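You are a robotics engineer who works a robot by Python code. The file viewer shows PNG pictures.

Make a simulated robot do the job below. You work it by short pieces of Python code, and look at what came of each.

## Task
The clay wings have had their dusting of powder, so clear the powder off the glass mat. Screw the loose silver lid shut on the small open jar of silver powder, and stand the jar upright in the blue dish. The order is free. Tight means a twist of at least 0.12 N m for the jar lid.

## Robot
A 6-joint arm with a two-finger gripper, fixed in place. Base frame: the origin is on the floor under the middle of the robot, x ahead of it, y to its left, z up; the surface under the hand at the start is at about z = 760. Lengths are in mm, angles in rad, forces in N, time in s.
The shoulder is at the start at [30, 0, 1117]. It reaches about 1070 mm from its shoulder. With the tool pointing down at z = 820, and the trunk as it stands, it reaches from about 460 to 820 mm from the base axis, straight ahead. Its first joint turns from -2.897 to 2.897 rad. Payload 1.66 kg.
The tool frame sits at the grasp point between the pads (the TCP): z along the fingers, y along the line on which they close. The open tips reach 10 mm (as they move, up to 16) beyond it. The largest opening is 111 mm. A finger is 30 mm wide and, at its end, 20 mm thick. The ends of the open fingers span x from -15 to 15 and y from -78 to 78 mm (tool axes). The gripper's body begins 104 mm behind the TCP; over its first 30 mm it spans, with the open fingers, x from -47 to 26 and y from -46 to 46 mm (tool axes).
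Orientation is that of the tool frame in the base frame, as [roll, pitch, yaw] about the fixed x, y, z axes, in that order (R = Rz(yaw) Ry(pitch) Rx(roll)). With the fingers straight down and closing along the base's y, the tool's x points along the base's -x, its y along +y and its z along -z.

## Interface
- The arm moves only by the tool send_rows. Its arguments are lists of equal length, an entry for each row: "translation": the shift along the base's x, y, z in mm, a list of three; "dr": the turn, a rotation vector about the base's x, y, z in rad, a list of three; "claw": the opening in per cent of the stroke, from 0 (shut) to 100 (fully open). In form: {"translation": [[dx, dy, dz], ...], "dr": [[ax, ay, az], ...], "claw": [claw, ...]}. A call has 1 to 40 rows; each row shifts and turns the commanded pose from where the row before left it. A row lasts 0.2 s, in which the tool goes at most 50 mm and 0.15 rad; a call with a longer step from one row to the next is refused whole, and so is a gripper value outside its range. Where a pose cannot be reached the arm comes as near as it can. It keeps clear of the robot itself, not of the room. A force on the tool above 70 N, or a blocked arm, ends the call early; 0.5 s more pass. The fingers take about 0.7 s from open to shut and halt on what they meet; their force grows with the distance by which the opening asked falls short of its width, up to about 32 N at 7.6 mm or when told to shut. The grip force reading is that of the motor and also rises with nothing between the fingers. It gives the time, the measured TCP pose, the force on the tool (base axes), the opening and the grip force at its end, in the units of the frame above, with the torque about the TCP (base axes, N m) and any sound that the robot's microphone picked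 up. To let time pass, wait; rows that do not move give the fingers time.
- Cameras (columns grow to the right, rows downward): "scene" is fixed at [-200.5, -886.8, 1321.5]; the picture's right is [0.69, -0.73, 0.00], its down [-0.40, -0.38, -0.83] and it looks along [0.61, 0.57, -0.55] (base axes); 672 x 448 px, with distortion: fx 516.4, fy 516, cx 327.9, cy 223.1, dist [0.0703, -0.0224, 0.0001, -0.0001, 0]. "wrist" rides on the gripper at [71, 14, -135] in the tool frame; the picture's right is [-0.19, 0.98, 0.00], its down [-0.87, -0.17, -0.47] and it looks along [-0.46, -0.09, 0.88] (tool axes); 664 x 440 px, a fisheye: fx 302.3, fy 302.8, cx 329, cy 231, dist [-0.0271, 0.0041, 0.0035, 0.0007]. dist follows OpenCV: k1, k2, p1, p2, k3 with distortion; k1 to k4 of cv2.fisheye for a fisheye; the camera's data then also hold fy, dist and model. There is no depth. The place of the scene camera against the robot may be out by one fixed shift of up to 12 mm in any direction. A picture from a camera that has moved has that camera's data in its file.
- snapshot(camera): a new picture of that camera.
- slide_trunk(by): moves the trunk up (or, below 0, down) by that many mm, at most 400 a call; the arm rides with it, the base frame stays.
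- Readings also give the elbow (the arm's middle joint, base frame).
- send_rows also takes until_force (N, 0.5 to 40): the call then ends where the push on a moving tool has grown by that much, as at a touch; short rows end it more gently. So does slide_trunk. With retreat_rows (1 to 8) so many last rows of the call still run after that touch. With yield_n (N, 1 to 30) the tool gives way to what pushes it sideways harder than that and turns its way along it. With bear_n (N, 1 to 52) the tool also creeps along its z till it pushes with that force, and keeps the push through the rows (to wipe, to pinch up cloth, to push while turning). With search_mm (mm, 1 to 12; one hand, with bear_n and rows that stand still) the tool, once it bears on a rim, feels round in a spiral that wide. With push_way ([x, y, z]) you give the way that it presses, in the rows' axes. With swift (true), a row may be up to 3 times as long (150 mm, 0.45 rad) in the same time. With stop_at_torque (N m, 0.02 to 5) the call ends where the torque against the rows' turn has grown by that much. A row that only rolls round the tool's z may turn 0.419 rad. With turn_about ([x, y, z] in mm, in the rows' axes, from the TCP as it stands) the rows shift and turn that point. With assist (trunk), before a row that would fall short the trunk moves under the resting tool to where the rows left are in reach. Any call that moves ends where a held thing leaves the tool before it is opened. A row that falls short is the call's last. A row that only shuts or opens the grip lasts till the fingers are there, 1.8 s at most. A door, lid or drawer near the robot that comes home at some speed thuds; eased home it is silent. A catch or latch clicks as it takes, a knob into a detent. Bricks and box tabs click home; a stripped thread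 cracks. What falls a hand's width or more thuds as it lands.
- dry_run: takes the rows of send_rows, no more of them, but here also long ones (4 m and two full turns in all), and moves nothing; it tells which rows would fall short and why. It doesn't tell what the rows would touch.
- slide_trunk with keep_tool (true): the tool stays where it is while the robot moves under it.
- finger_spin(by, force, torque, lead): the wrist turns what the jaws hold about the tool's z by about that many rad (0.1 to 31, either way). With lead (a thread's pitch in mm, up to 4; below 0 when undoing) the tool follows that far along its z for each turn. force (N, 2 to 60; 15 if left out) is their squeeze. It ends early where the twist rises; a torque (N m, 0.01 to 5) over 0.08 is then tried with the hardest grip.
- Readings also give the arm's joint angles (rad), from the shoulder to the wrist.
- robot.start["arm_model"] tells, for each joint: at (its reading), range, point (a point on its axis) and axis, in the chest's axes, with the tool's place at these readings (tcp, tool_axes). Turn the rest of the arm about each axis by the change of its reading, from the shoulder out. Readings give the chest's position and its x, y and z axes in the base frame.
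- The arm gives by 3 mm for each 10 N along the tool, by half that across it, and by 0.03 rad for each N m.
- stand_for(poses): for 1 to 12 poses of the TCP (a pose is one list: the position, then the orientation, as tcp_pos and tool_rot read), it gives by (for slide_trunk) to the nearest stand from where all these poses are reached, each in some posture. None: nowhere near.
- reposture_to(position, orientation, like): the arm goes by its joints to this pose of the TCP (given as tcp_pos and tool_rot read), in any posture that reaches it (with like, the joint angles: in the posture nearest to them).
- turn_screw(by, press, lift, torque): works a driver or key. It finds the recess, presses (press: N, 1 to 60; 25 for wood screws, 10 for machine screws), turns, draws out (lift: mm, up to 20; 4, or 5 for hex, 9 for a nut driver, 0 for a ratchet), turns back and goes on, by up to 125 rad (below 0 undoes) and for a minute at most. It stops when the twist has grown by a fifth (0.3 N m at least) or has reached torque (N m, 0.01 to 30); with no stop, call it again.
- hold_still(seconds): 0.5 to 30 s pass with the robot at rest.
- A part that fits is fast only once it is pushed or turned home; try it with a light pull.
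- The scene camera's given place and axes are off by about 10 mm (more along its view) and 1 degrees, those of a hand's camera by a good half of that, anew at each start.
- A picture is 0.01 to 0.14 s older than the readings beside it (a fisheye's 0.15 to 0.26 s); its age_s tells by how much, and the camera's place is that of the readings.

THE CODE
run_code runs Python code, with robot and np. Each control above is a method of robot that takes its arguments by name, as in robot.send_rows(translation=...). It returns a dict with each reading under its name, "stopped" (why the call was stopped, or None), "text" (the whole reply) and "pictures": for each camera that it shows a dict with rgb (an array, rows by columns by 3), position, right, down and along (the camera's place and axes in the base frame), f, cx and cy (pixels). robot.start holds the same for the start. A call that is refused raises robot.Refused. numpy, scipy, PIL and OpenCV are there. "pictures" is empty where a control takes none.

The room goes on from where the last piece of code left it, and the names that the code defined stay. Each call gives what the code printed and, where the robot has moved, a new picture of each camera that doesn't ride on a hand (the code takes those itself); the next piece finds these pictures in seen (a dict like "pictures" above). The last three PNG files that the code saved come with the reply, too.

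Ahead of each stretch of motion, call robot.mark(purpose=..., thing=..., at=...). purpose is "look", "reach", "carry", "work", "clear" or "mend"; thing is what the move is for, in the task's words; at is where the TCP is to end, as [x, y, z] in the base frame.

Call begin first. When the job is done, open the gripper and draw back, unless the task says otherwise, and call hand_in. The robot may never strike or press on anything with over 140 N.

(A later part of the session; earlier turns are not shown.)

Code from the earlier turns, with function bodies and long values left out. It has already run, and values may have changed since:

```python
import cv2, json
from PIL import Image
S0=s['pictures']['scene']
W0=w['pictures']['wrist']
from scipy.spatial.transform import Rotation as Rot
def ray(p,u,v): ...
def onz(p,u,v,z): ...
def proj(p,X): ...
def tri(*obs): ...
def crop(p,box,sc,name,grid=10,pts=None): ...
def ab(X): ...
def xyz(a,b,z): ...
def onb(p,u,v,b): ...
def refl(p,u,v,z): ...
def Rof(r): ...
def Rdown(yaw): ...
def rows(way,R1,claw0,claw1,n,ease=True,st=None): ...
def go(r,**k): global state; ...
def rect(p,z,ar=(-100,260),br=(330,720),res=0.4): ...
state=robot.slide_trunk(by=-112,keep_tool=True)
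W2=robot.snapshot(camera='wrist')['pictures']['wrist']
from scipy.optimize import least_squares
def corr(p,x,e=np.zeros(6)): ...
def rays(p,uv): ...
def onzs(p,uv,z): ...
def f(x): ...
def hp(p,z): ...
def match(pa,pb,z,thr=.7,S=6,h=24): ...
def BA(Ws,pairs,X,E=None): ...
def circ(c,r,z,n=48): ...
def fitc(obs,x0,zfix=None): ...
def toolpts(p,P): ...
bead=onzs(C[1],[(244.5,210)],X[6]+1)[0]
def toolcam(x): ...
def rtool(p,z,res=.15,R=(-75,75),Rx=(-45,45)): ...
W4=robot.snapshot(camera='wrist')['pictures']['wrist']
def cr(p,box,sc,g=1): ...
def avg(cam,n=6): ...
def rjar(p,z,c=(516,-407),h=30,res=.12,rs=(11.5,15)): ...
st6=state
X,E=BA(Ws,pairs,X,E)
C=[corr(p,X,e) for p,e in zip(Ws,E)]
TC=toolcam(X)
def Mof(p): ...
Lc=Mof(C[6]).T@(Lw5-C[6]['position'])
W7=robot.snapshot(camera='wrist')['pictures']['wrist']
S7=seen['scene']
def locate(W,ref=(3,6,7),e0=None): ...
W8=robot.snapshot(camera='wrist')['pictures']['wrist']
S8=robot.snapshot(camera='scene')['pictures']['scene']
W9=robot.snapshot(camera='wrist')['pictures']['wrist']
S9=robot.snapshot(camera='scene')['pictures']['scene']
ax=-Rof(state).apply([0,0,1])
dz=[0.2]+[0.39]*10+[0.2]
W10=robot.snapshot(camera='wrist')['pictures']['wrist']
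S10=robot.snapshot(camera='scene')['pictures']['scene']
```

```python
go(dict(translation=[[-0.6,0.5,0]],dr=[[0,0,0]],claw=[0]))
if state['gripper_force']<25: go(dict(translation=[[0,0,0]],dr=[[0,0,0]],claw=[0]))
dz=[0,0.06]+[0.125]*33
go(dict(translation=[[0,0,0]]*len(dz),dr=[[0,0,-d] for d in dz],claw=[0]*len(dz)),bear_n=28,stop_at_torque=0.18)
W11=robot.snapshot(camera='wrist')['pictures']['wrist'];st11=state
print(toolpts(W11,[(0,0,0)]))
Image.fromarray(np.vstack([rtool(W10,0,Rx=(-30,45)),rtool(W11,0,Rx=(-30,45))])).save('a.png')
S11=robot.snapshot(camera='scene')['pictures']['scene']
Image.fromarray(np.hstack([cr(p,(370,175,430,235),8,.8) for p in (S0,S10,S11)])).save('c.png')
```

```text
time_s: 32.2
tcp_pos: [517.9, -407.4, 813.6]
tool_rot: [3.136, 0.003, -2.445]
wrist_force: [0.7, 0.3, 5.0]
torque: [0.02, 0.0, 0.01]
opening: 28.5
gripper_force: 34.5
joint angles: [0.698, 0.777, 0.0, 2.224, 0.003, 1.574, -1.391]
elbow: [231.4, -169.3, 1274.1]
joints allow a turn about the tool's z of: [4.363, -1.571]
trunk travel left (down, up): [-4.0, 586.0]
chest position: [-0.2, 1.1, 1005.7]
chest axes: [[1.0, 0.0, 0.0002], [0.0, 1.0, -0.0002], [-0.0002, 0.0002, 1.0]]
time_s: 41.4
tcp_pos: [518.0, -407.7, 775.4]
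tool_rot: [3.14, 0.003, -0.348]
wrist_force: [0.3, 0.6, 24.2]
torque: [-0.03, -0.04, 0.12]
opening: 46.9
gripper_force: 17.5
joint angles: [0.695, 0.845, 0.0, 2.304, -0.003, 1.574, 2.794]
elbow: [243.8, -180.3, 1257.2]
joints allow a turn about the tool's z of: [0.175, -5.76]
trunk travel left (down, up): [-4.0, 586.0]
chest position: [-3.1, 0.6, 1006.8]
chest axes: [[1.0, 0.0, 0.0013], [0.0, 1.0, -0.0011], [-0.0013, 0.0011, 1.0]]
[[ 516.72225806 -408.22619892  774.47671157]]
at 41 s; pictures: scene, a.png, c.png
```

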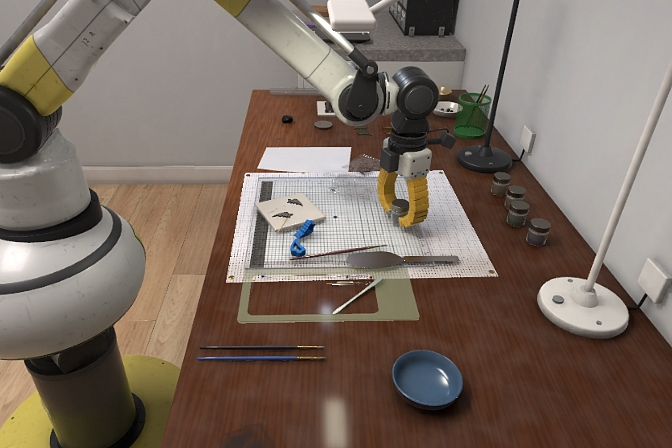

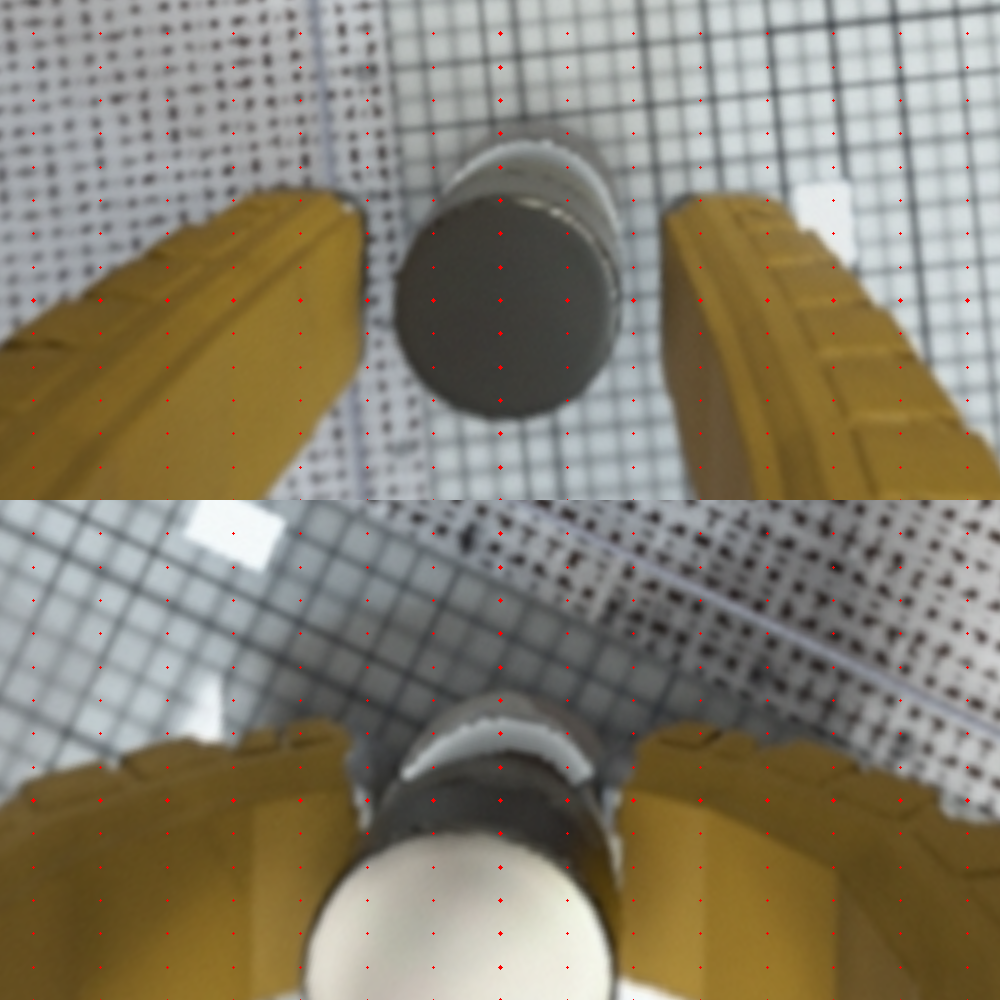

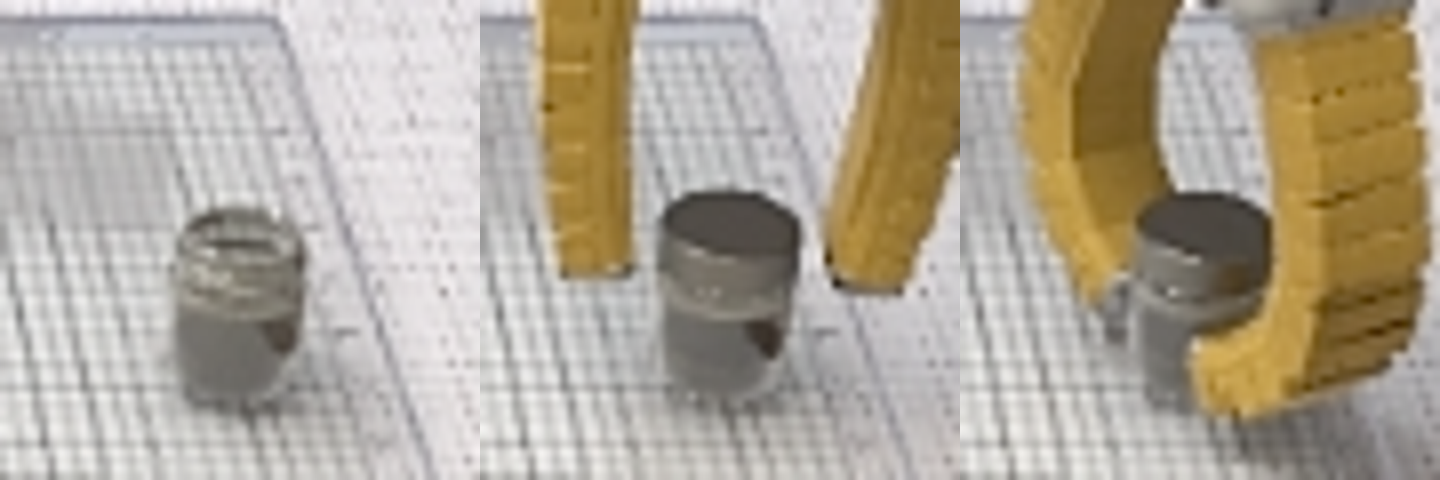

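```python
robot.mark(purpose='mend',thing='silver lid on the jar',at=[517.8,-407.6,814])
go(dict(translation=[[0,0,6],[0,0,5],[0,0,4],[0,0,3],[0,0,2]],dr=[[0,0,0]]*5,claw=[30,46,46,46,46]))
W12=robot.snapshot(camera='wrist')['pictures']['wrist'];st12=state
print(toolpts(W12,[(0,0,0)]))
Image.fromarray(np.vstack([cr(p,(150,130,500,380),2) for p in (W11,W12)])).save('a.png')
S12=robot.snapshot(camera='scene')['pictures']['scene']
Image.fromarray(np.hstack([cr(p,(370,175,430,235),8,.8) for p in (S10,S11,S12)])).save('c.png')
```

```text
time_s: 42.8
tcp_pos: [518.6, -407.4, 785.2]
tool_rot: [3.138, 0.005, -0.348]
wrist_force: [0.0, 0.3, -0.2]
torque: [0.01, 0.04, -0.03]
opening: 51.2
gripper_force: 1.4
joint angles: [0.695, 0.824, 0.0, 2.283, -0.003, 1.573, 2.796]
elbow: [241.6, -177.2, 1261.0]
joints allow a turn about the tool's z of: [0.175, -5.76]
trunk travel left (down, up): [-4.0, 586.0]
chest position: [0.2, 0.8, 1006.2]
chest axes: [[1.0, 0.0, 0.0], [0.0, 1.0, 0.0], [0.0, 0.0, 1.0]]
[[ 519.80685369 -407.45769257  783.53798331]]
at 43 s; pictures: scene, a.png, c.png
```

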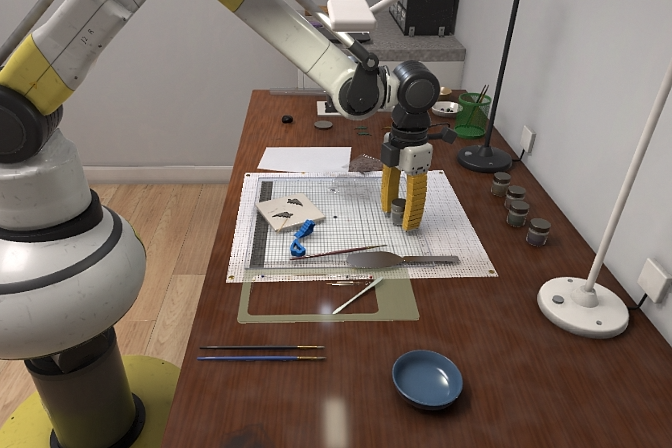

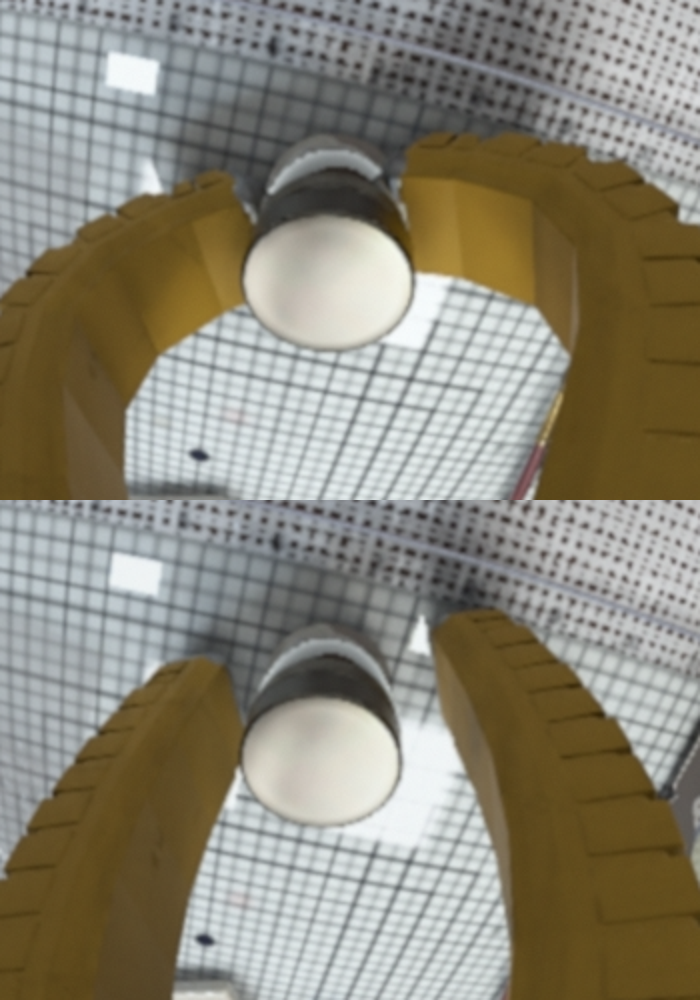

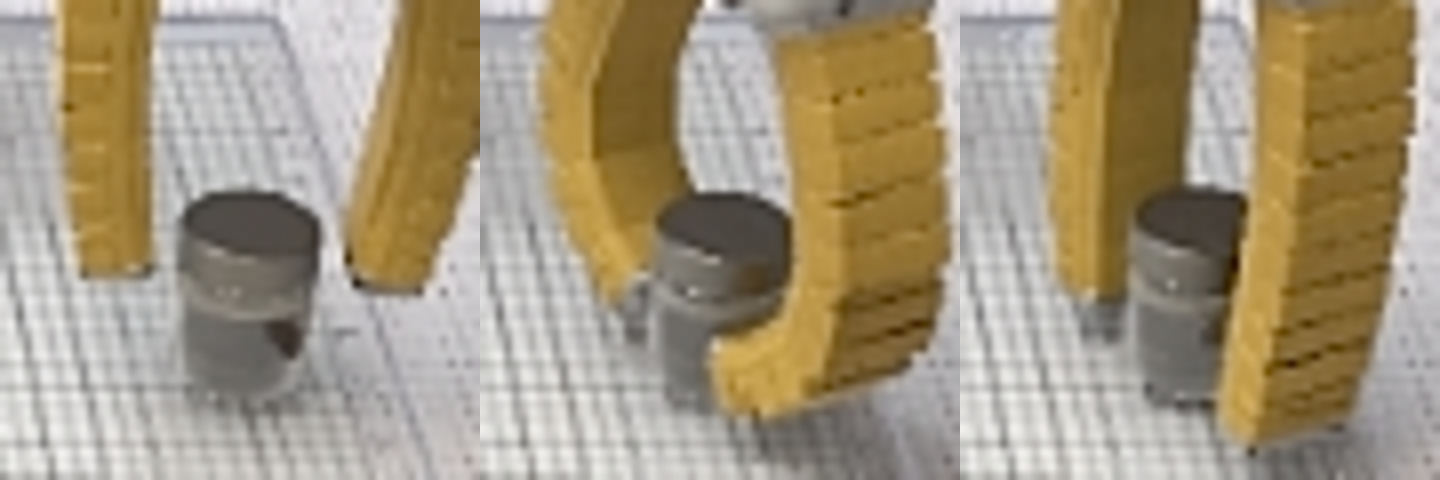

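```python
from scipy.ndimage import map_coordinates
def lidfit(W,x0,angs=None,rfix=16.45):
    g=cv2.GaussianBlur(cv2.cvtColor(W['rgb'],cv2.COLOR_RGB2GRAY).astype(np.float32),(0,0),.6)
    x=np.array(x0,float);angs=np.radians(np.arange(0,360,10)) if angs is None else np.radians(angs)
    for w in (3,1.5):
        rr=np.arange(rfix-w,rfix+w,.05);uvs=[]
        for a in angs:
            uv=proj(TC,np.c_[x[0]+rr*np.cos(a),x[1]+rr*np.sin(a),np.full(len(rr),x[2])])
            v=map_coordinates(g,[uv[:,1],uv[:,0]],order=3);uvs.append(uv[np.gradient(v).argmin()])
        o=least_squares(lambda x:np.linalg.norm(onzs(TC,uvs,x[2])[:,:2]-x[:2],axis=1)-rfix,x,loss='soft_l1',f_scale=.15);x=o.x
    return x.round(2),np.median(np.abs(o.fun)).round(2)
for W,x0 in ((W2,(-4.7,-2.5,32)),(W4,(-1,-.7,1.6)),(W9,(-1,1.5,4.5)),(W11,(0,0,-37)),(W12,(-1,-2,-28))):
    x,e=lidfit(W,x0,rfix=16.1);print(x,e,'top z',toolpts(W,[x]).round(1))
Image.fromarray(np.vstack([rtool(W11,-37,Rx=(-30,45)),rtool(W12,-28,Rx=(-30,45))])).save('a.png')
S12=avg('scene')
Image.fromarray(np.hstack([cr(p,(385,192,415,230),13,.8) for p in (S8,S10,S12)]+[cr(S12,(502,195,532,233),13,.8)])).save('c.png')
```

```text
[-5.48 -3.37 34.04] 0.1 top z [[ 416.5 -359.2  780.1]]
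[-0.47 -1.24  1.45] 0.12 top z [[ 416.6 -360.6  781.7]]
[-0.86  1.19  3.96] 0.1 top z [[ 517.6 -408.1  811.9]]
[ -0.7    1.11 -37.48] 0.15 top z [[ 515.8 -409.   812. ]]
[ -1.4   -1.   -28.23] 0.16 top z [[ 518.9 -406.   811.8]]
at 43 s; pictures: a.png, c.png
```

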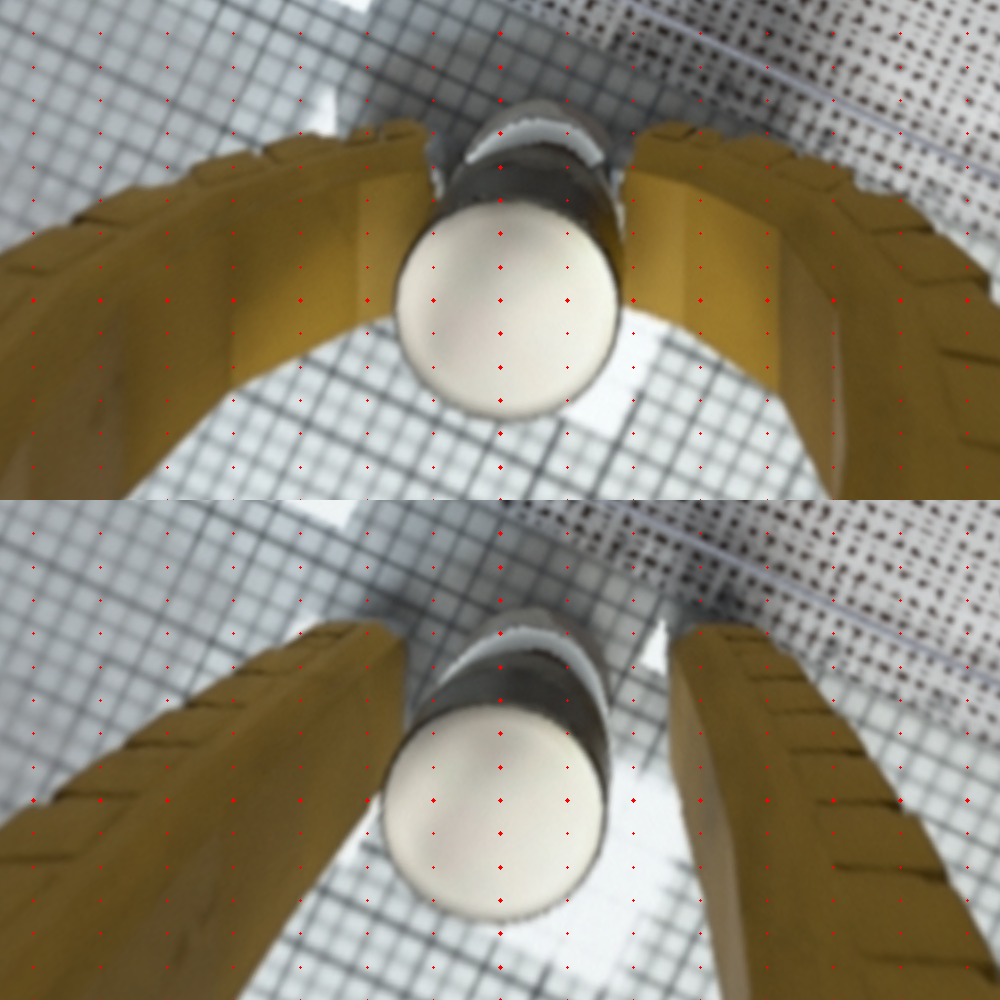

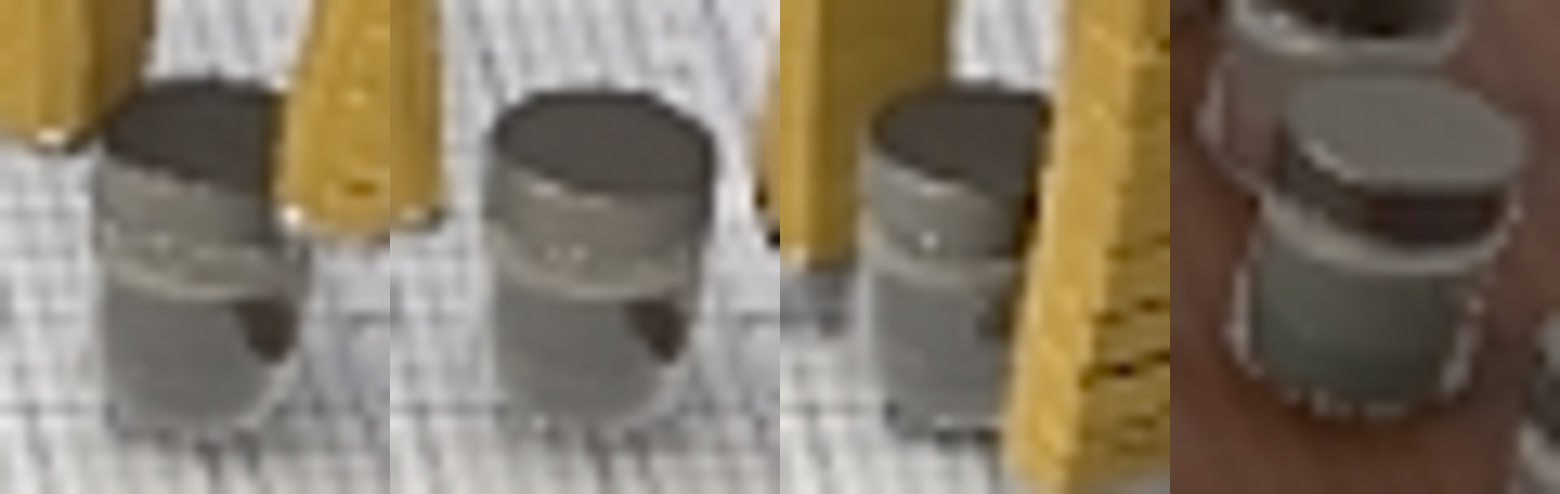

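```python
robot.mark(purpose='mend',thing='silver lid on the jar',at=[519,-405.3,815.5])
ax=-Rof(state).apply([0,0,1])
dz=[0.12,0.145,0.145]+[0.39]*8+[0.25]
tr=[[0.1,0.9,9],[0.1,0.8,13],[0,0.5,9]]+[[0,0,0]]*9
go(dict(translation=tr,dr=[(ax*d).tolist() for d in dz],claw=[46]*3+[41]*9))
W13=robot.snapshot(camera='wrist')['pictures']['wrist'];st13=state
print(toolpts(W13,[(0,0,0)]))
Image.fromarray(np.vstack([rtool(W10,0,Rx=(-30,45)),rtool(W13,3,Rx=(-30,45))])).save('a.png')
S13=avg('scene')
Image.fromarray(np.hstack([cr(p,(370,175,430,235),8,.8) for p in (S8,S10,S13)])).save('c.png')
```

```text
time_s: 45.6
tcp_pos: [518.6, -406.1, 815.9]
tool_rot: [-3.139, -0.003, -2.85]
wrist_force: [0.4, -0.2, -0.1]
torque: [-0.01, -0.02, 0.0]
opening: 46.1
gripper_force: 1.3
joint angles: [0.691, 0.768, 0.0, 2.222, -0.005, 1.571, -0.983]
elbow: [232.2, -165.5, 1276.7]
joints allow a turn about the tool's z of: [3.84, -1.92]
trunk travel left (down, up): [-4.0, 586.0]
chest position: [0.2, 0.8, 1006.2]
chest axes: [[1.0, 0.0, 0.0], [0.0, 1.0, 0.0], [0.0, 0.0, 1.0]]
[[ 518.35800266 -405.69249555  817.37016816]]
at 46 s; pictures: scene, a.png, c.png
```

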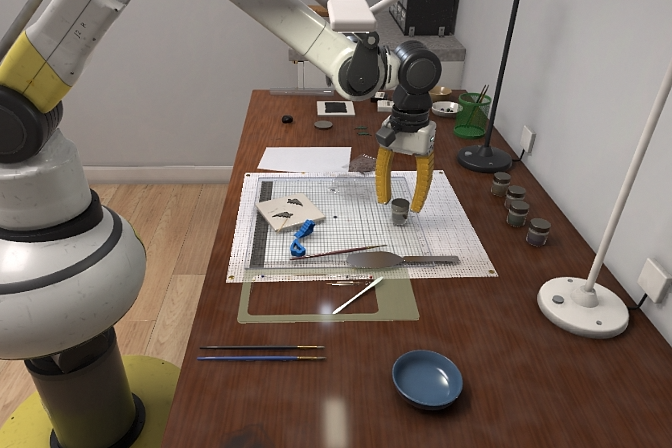

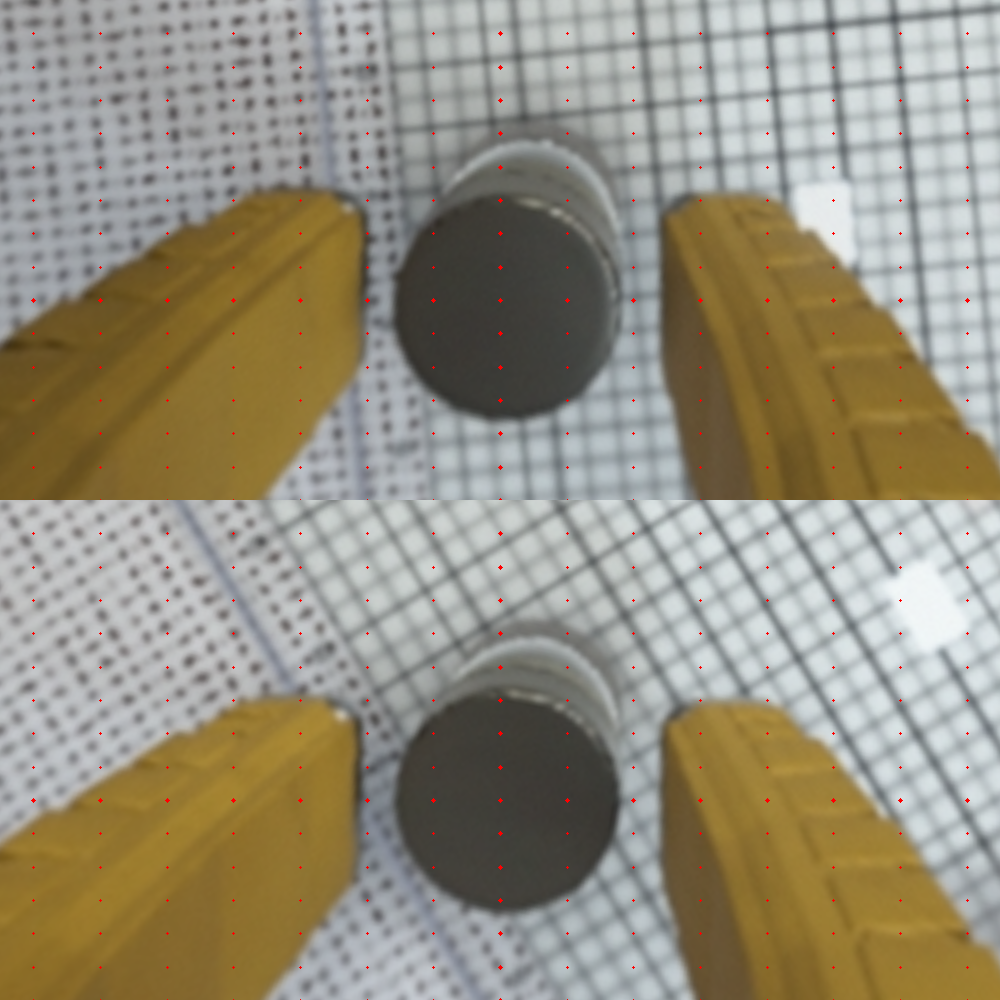

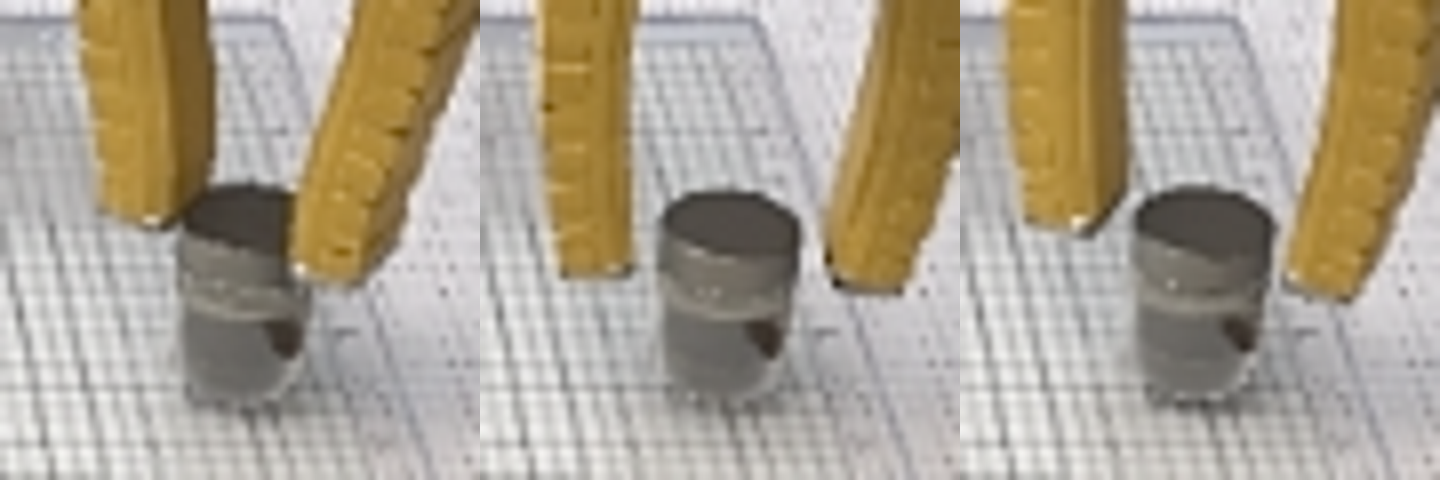

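```python
robot.mark(purpose='work',thing='silver lid on the jar',at=[518.5,-406,815.5])
go(dict(translation=[[0,0,-0.8]],dr=[[0,0,0]],claw=[0]))
if state['gripper_force']>25 and 15<state['opening']<26:
    dz=[0,0.06]+[0.12]*29
    go(dict(translation=[[0,0,0]]*len(dz),dr=[[0,0,-d] for d in dz],claw=[0]*len(dz)),bear_n=19,stop_at_torque=0.10)
W14=robot.snapshot(camera='wrist')['pictures']['wrist'];st14=state
print(toolpts(W14,[(0,0,0)]))
Image.fromarray(np.vstack([rtool(W9,4,Rx=(-30,45)),rtool(W14,4,Rx=(-30,45))])).save('a.png')
S14=avg('scene',2)
Image.fromarray(np.hstack([cr(p,(370,175,430,235),8,.8) for p in (S10,S13,S14)])).save('c.png')
```

```text
time_s: 46.8
tcp_pos: [518.0, -406.6, 816.8]
tool_rot: [-3.139, -0.003, -2.85]
wrist_force: [-0.5, 0.5, 6.1]
torque: [-0.01, 0.02, 0.01]
opening: 22.6
gripper_force: 34.5
joint angles: [0.691, 0.766, 0.0, 2.22, -0.005, 1.569, -0.981]
elbow: [231.5, -167.3, 1275.3]
joints allow a turn about the tool's z of: [3.84, -1.92]
trunk travel left (down, up): [-4.0, 586.0]
chest position: [-0.0, 1.0, 1006.3]
chest axes: [[1.0, 0.0, 0.0003], [0.0, 1.0, -0.0002], [-0.0003, 0.0002, 1.0]]
time_s: 48.2
tcp_pos: [517.9, -407.0, 816.7]
tool_rot: [-3.139, -0.005, -3.008]
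wrist_force: [0.0, 0.4, 4.5]
torque: [-0.02, 0.03, -0.01]
opening: 23.0
gripper_force: 33.8
joint angles: [0.691, 0.768, 0.0, 2.218, -0.005, 1.573, -0.824]
elbow: [228.6, -165.9, 1274.3]
joints allow a turn about the tool's z of: [3.84, -2.094]
trunk travel left (down, up): [-4.0, 586.0]
chest position: [-0.0, 1.0, 1006.2]
chest axes: [[1.0, 0.0, 0.0002], [0.0, 1.0, -0.0002], [-0.0002, 0.0002, 1.0]]
stopped in row 4: the torque grew by the amount asked; the commanded pose is now the measured one
[[ 517.54967723 -405.88680885  818.471167  ]]
at 48 s; pictures: scene, a.png, c.png
```

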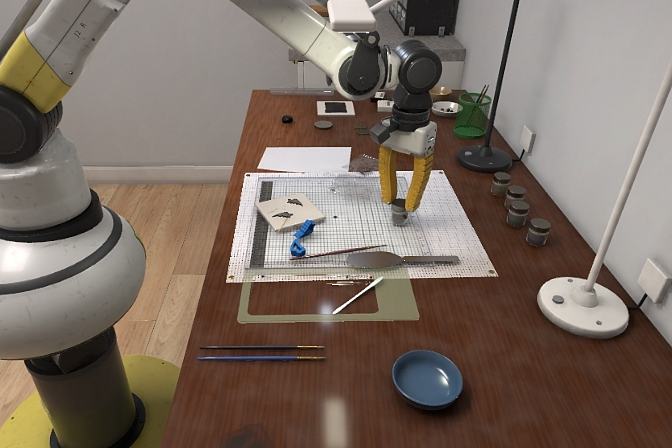

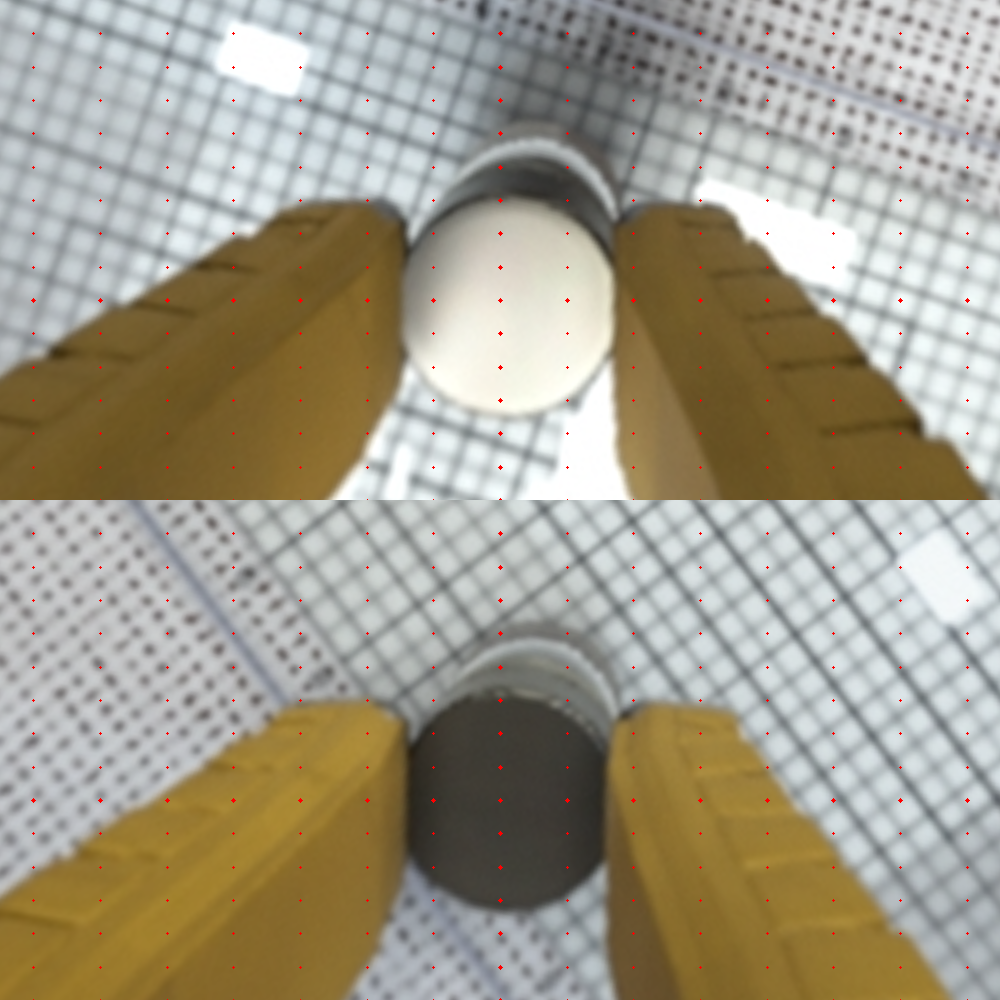

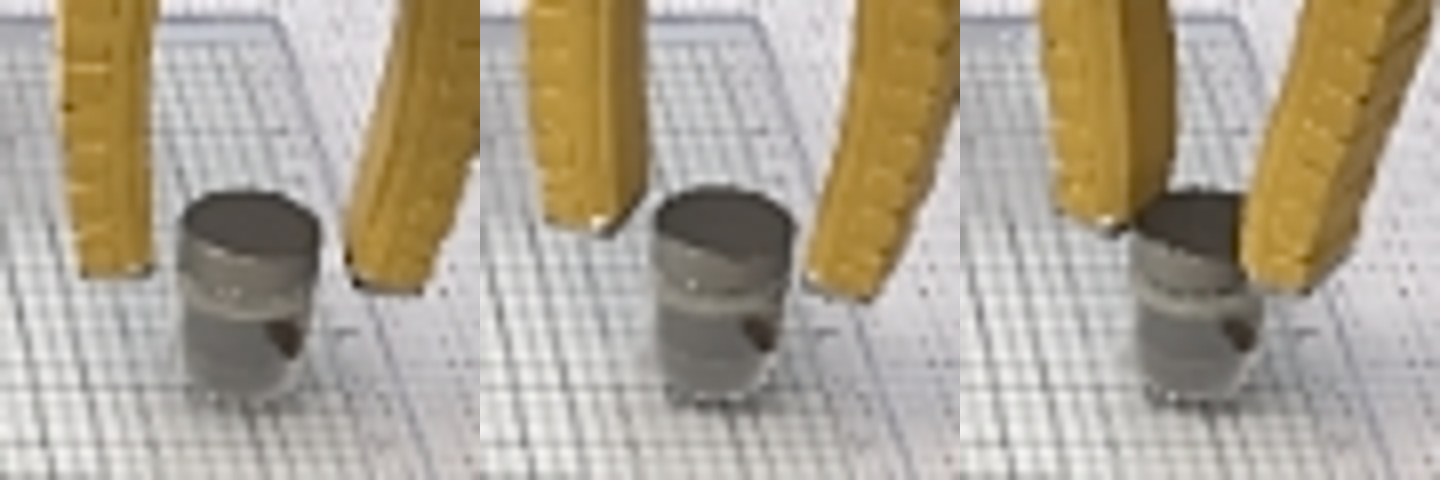

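```python
dz=[0,0,0]+[0.05]*12
go(dict(translation=[[0,0,0]]*len(dz),dr=[[0,0,-d] for d in dz],claw=[0]*len(dz)),bear_n=22,stop_at_torque=0.20)
W15=robot.snapshot(camera='wrist')['pictures']['wrist'];st15=state
if not state['stopped']:
    h=robot.hold_still(seconds=0.5);print(h['wrist_force'],h['torque'],h['opening'])
Image.fromarray(np.vstack([rtool(W14,4,Rx=(-30,45)),rtool(W15,4,Rx=(-30,45))])).save('a.png')
S15=avg('scene',2)
Image.fromarray(np.hstack([cr(p,(370,175,430,235),8,.8) for p in (S13,S14,S15)])).save('c.png')
```

```text
time_s: 52.3
tcp_pos: [517.2, -405.5, 816.6]
tool_rot: [-3.136, -0.006, 2.685]
wrist_force: [-0.8, -0.8, 20.6]
torque: [0.01, 0.11, 0.14]
opening: 26.3
gripper_force: 33.8
joint angles: [0.691, 0.771, 0.0, 2.222, -0.007, 1.576, -0.234]
elbow: [230.7, -164.9, 1274.8]
joints allow a turn about the tool's z of: [3.142, -2.793]
trunk travel left (down, up): [-4.0, 586.0]
chest position: [-1.2, -0.1, 1006.2]
chest axes: [[1.0, 0.0, 0.0012], [0.0, 1.0, -0.0008], [-0.0012, 0.0008, 1.0]]
[-1.2, -1.4, 21.6] [0.01, 0.07, 0.06] 26.3
at 53 s; pictures: scene, a.png, c.png
```

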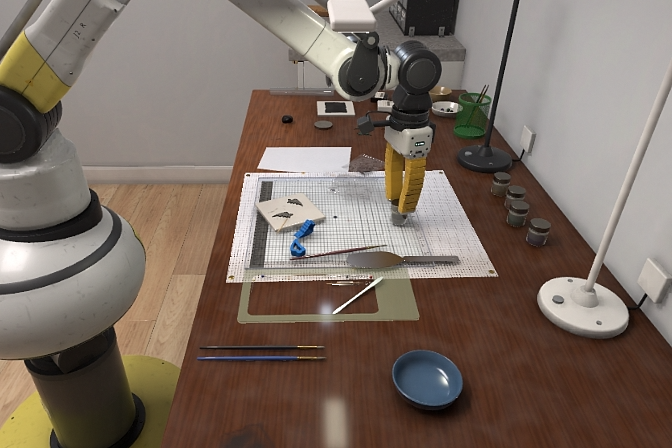

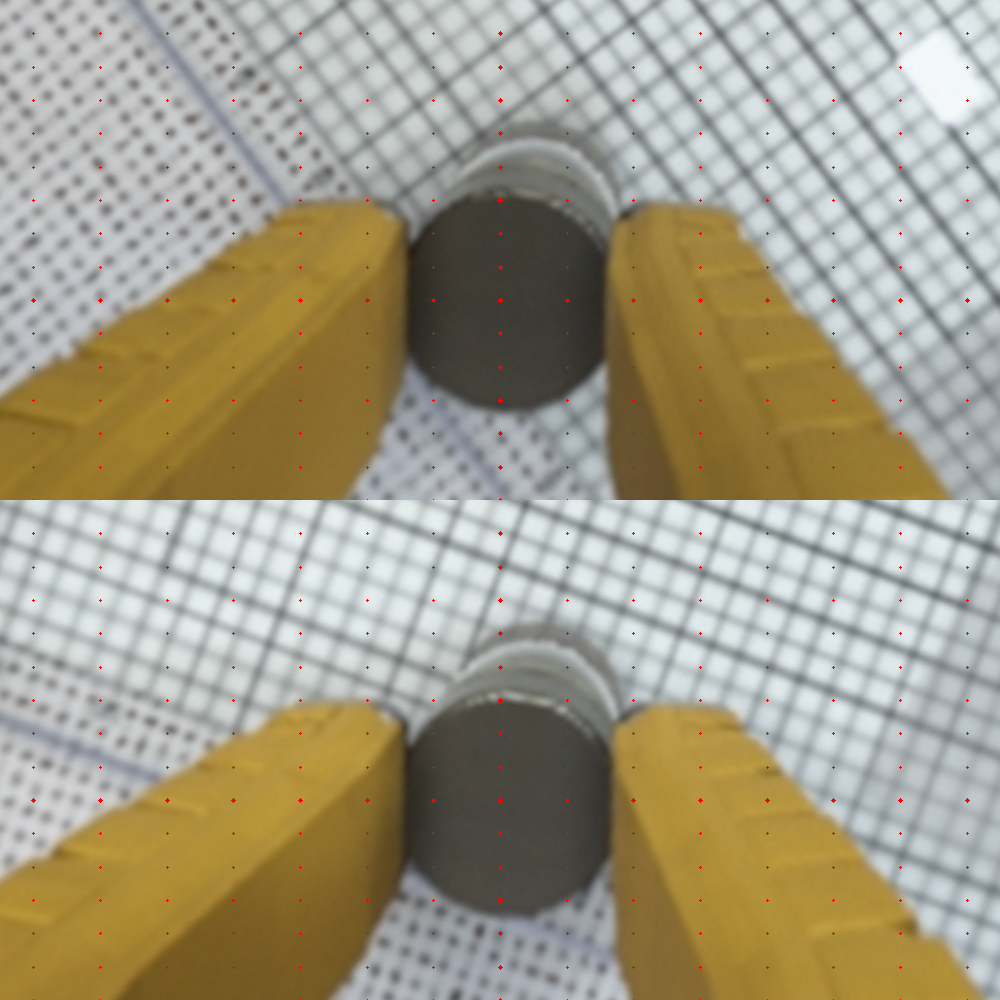

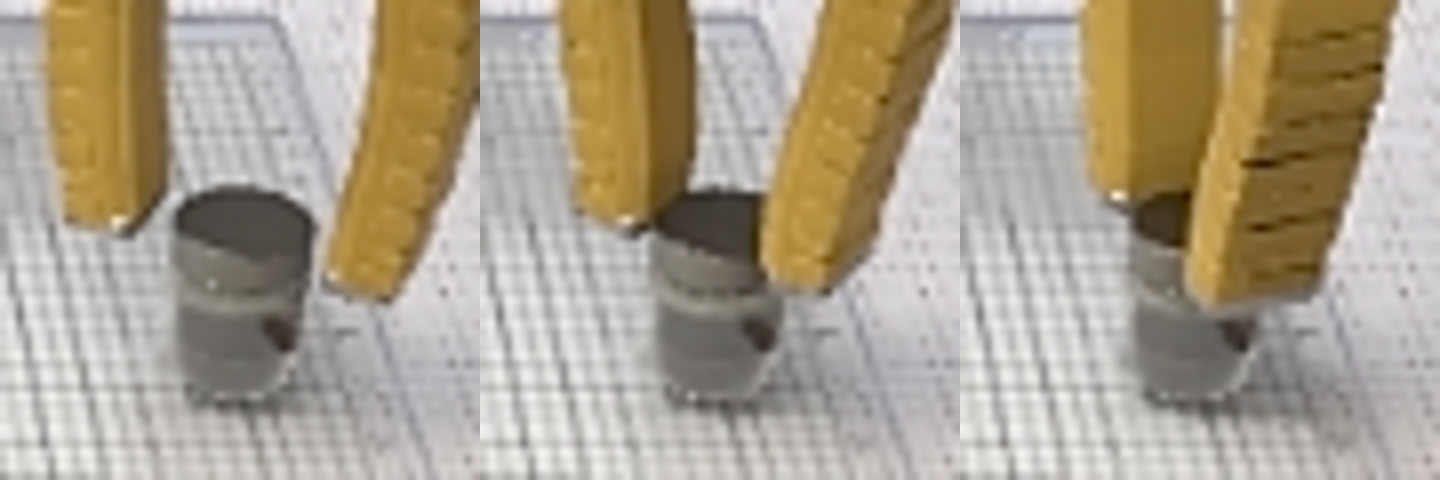

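```python
print(h['text'])
for i in range(3):
    h=robot.hold_still(seconds=0.5);print(h['time_s'],h['tcp_pos'],h['wrist_force'],h['torque'],h['opening'],h['gripper_force'])
state=h
```

```text
time_s: 52.8
tcp_pos: [517.3, -405.5, 816.6]
tool_rot: [-3.137, -0.006, 2.68]
wrist_force: [-1.2, -1.4, 21.6]
mean force: [-1.29, -0.78, 21.26]
torque: [0.01, 0.07, 0.06]
opening: 26.3
gripper_force: 34.4
joint angles: [0.691, 0.771, 0.0, 2.222, -0.007, 1.576, -0.229]
elbow: [230.7, -164.9, 1274.8]
trunk travel left (down, up): [-4.0, 586.0]
chest position: [-1.1, -0.1, 1006.2]
chest axes: [[1.0, 0.0, 0.0011], [0.0, 1.0, -0.0008], [-0.0011, 0.0008, 1.0]]
53.4 [517.3, -405.4, 816.6] [-1.5, 0.3, 20.4] [0.01, 0.01, -0.01] 26.3 34.0
53.9 [517.3, -405.4, 816.6] [-1.2, -0.5, 21.1] [0.0, 0.05, 0.0] 26.3 34.3
54.4 [517.4, -405.4, 816.6] [-0.4, -0.2, 21.3] [0.03, 0.01, -0.01] 26.3 34.2
at 54 s; pictures: scene
```

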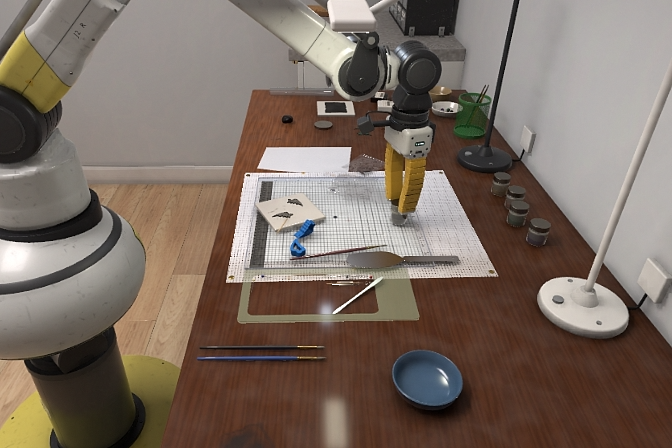

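```python
dz=[0,0]+[0.06]*5
go(dict(translation=[[0,0,0]]*len(dz),dr=[[0,0,-d] for d in dz],claw=[0]*len(dz)),bear_n=24.5,stop_at_torque=0.17)
W16=robot.snapshot(camera='wrist')['pictures']['wrist'];st16=state
Image.fromarray(np.vstack([rtool(W15,4,Rx=(-30,45)),rtool(W16,4,Rx=(-30,45))])).save('a.png')
Image.fromarray(W16['rgb']).resize((1328,880),Image.LANCZOS).save('w.png')
```

```text
time_s: 56.9
tcp_pos: [517.1, -405.1, 816.2]
tool_rot: [-3.134, -0.007, 2.386]
wrist_force: [-1.9, -0.9, 23.9]
torque: [0.0, 0.03, 0.17]
opening: 27.6
gripper_force: 34.4
joint angles: [0.691, 0.773, 0.0, 2.222, -0.005, 1.58, 0.065]
elbow: [232.2, -166.2, 1276.1]
joints allow a turn about the tool's z of: [2.793, -2.967]
trunk travel left (down, up): [-4.0, 586.0]
chest position: [-1.2, -0.0, 1006.2]
chest axes: [[1.0, 0.0, 0.0013], [0.0, 1.0, -0.0009], [-0.0013, 0.0009, 1.0]]
at 57 s; pictures: scene, a.png, w.png
```

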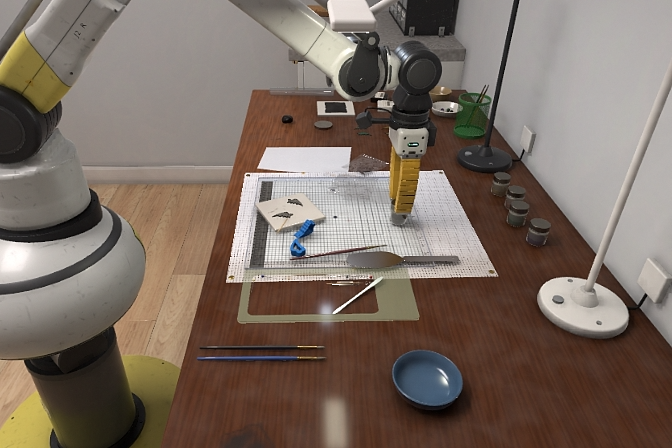

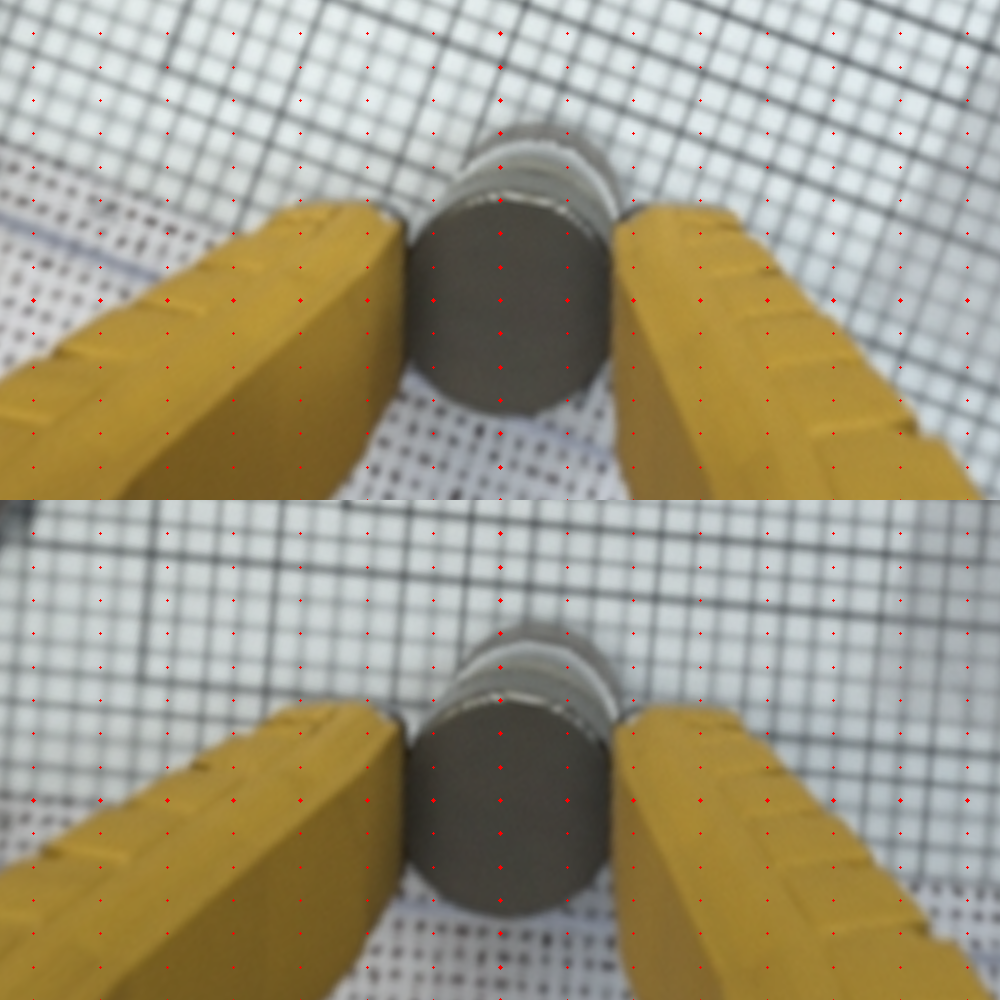

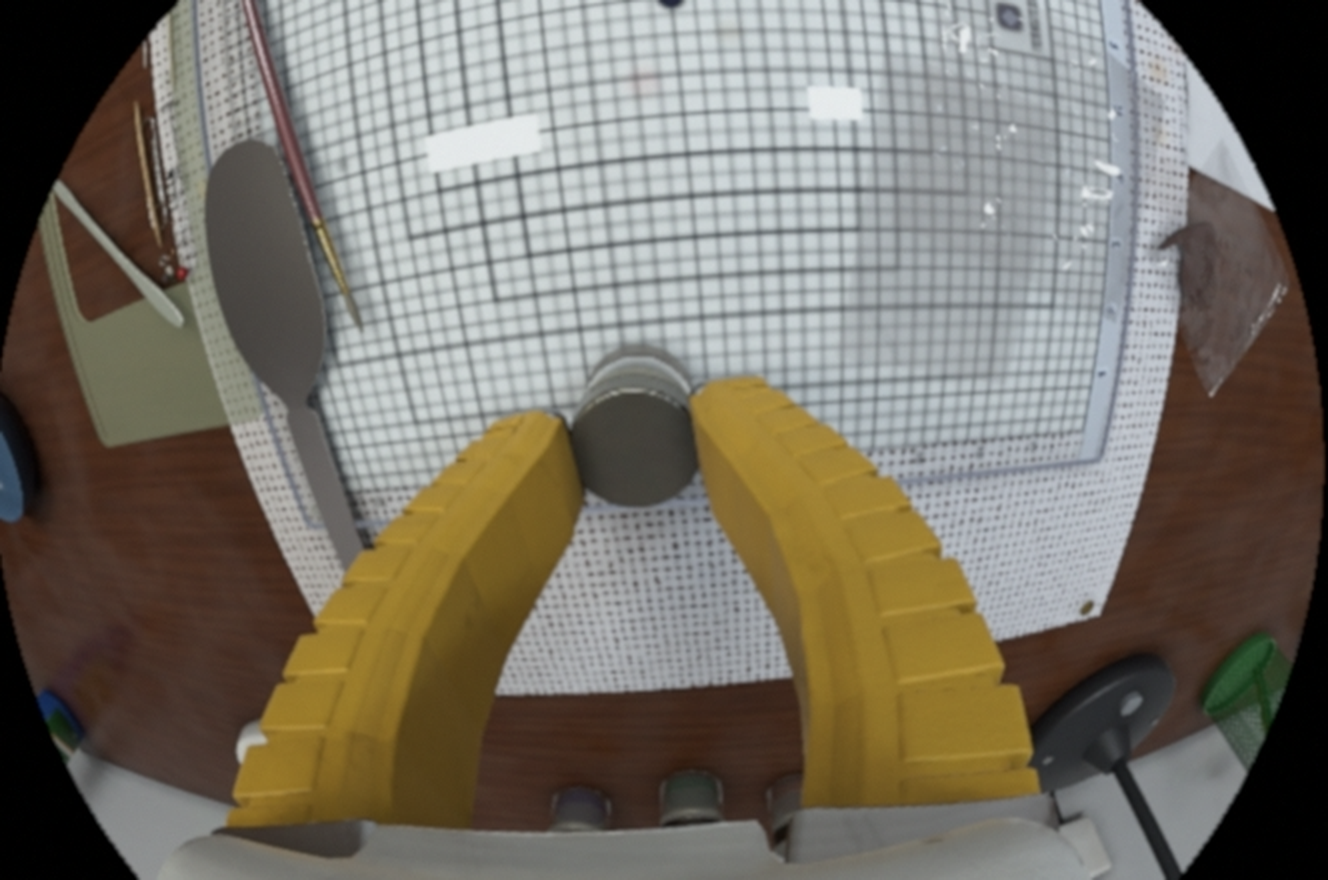

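```python
crop(S0,(385,342,470,418),12,'a.png')
crop(W0,(95,128,152,193),14,'b.png')
lm=[(bead,(334.8,216.6)),([416,-359.8,781.4],(347.3,227.4)),([516.2,-406.7,809],(399.7,204.4)),(onz(C[0],325,79,765),(230.7,277.3)),(onz(C[0],350.5,356.5,765),(440.5,172)),(onz(C[0],494.5,212.5,765),(247.3,174.8))]
def sc(x):
    q=dict(S0);q['position']=S0['position']+x[:3];q['right'],q['down'],q['along']=Rot.from_rotvec(x[3:]).apply(np.array([S0['right'],S0['down'],S0['along']]));return q
o=least_squares(lambda x:np.r_[(proj(sc(x),[l[0] for l in lm])-[l[1] for l in lm]).ravel()/.6,x/[8,8,8,.012,.012,.012]],np.zeros(6),x_scale='jac');SC=sc(o.x);print(o.x,o.fun.round(1))
P,e=tri((SC,427.3,378),(C[0],122.5,160.5));print(P,ab(P),e)
def clear(T,zs=1006):
    v=np.array(T[:2])-[30,0];r=np.linalg.norm(v);u=np.r_[v/r,0];rj=r-100;dz=T[2]+250-zs;d=np.hypot(rj,dz)
    el=np.arctan2(dz,rj)+np.arccos((374**2+d*d-345**2)/(2*374*d))
    Sh=np.array([30,0,zs]);El=Sh+u*374*np.cos(el)+[0,0,374*np.sin(el)];J=Sh+u*rj+[0,0,dz]
    pts=np.array([ab(El+(J-El)*t) for t in np.linspace(0,1,40)]+[ab(J+u*s) for s in (50,100)])
    q=np.clip(pts,[-140,508,1175],[10,565,1197]);return np.linalg.norm(pts-q,axis=1).min()-60
print('now',clear(state['tcp_pos']),'hover before',clear(st6['tcp_pos']))
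way=[xyz(95,640,834),xyz(30,585,846),xyz(-110,555,848),xyz(-240,595,852),xyz(-298,628,850)]
r=rows(way,None,0,0,18);path=np.array(state['tcp_pos'])+np.cumsum(r['translation'],0)
for p in path: print(ab(p),round(clear(p)))
```

```text
[-8.54651701 10.30662524 -1.80717832 -0.00259404 -0.01204845 -0.01386876] [-1.1 -0.1 -1.2  0.5 -0.2 -0.7  0.5  0.3  1.2 -0.1  0.9  0.1 -1.1  1.3 -0.2 -0.2 -1.  -1.2]
[ 219.19981873 -666.54849236  780.62725277] [-297.   635.7  780.6] [np.float64(1.0412208104425358), np.float64(1.0412208104426017)]
now 30.25414117922793 hover before 23.296158374801394
[ 97.2 644.3 826.7] 27
[ 92.4 636.1 838.6] 23
[ 81.1 623.6 846.7] 18
[ 62.3 607.1 848.9] 14
[ 36.9 589.2 846.7] 16
[  8.  573.4 844.4] 21
[-22.7 562.1 843.8] 21
[-54.5 555.5 844.8] 20
[-87.  553.7 846.6] 18
[-119.6  556.1  848.6] 16
[-151.5  562.   850.2] 15
[-181.9  570.7  851.4] 17
[-210.   581.1  852. ] 13
[-235.   592.5  852.1] 14
[-256.5  603.7  851.6] 17
[-274.3  613.8  851. ] 22
[-288.2  622.1  850.4] 26
[-298.  628.  850.] 29
at 57 s; pictures: a.png, b.png
```

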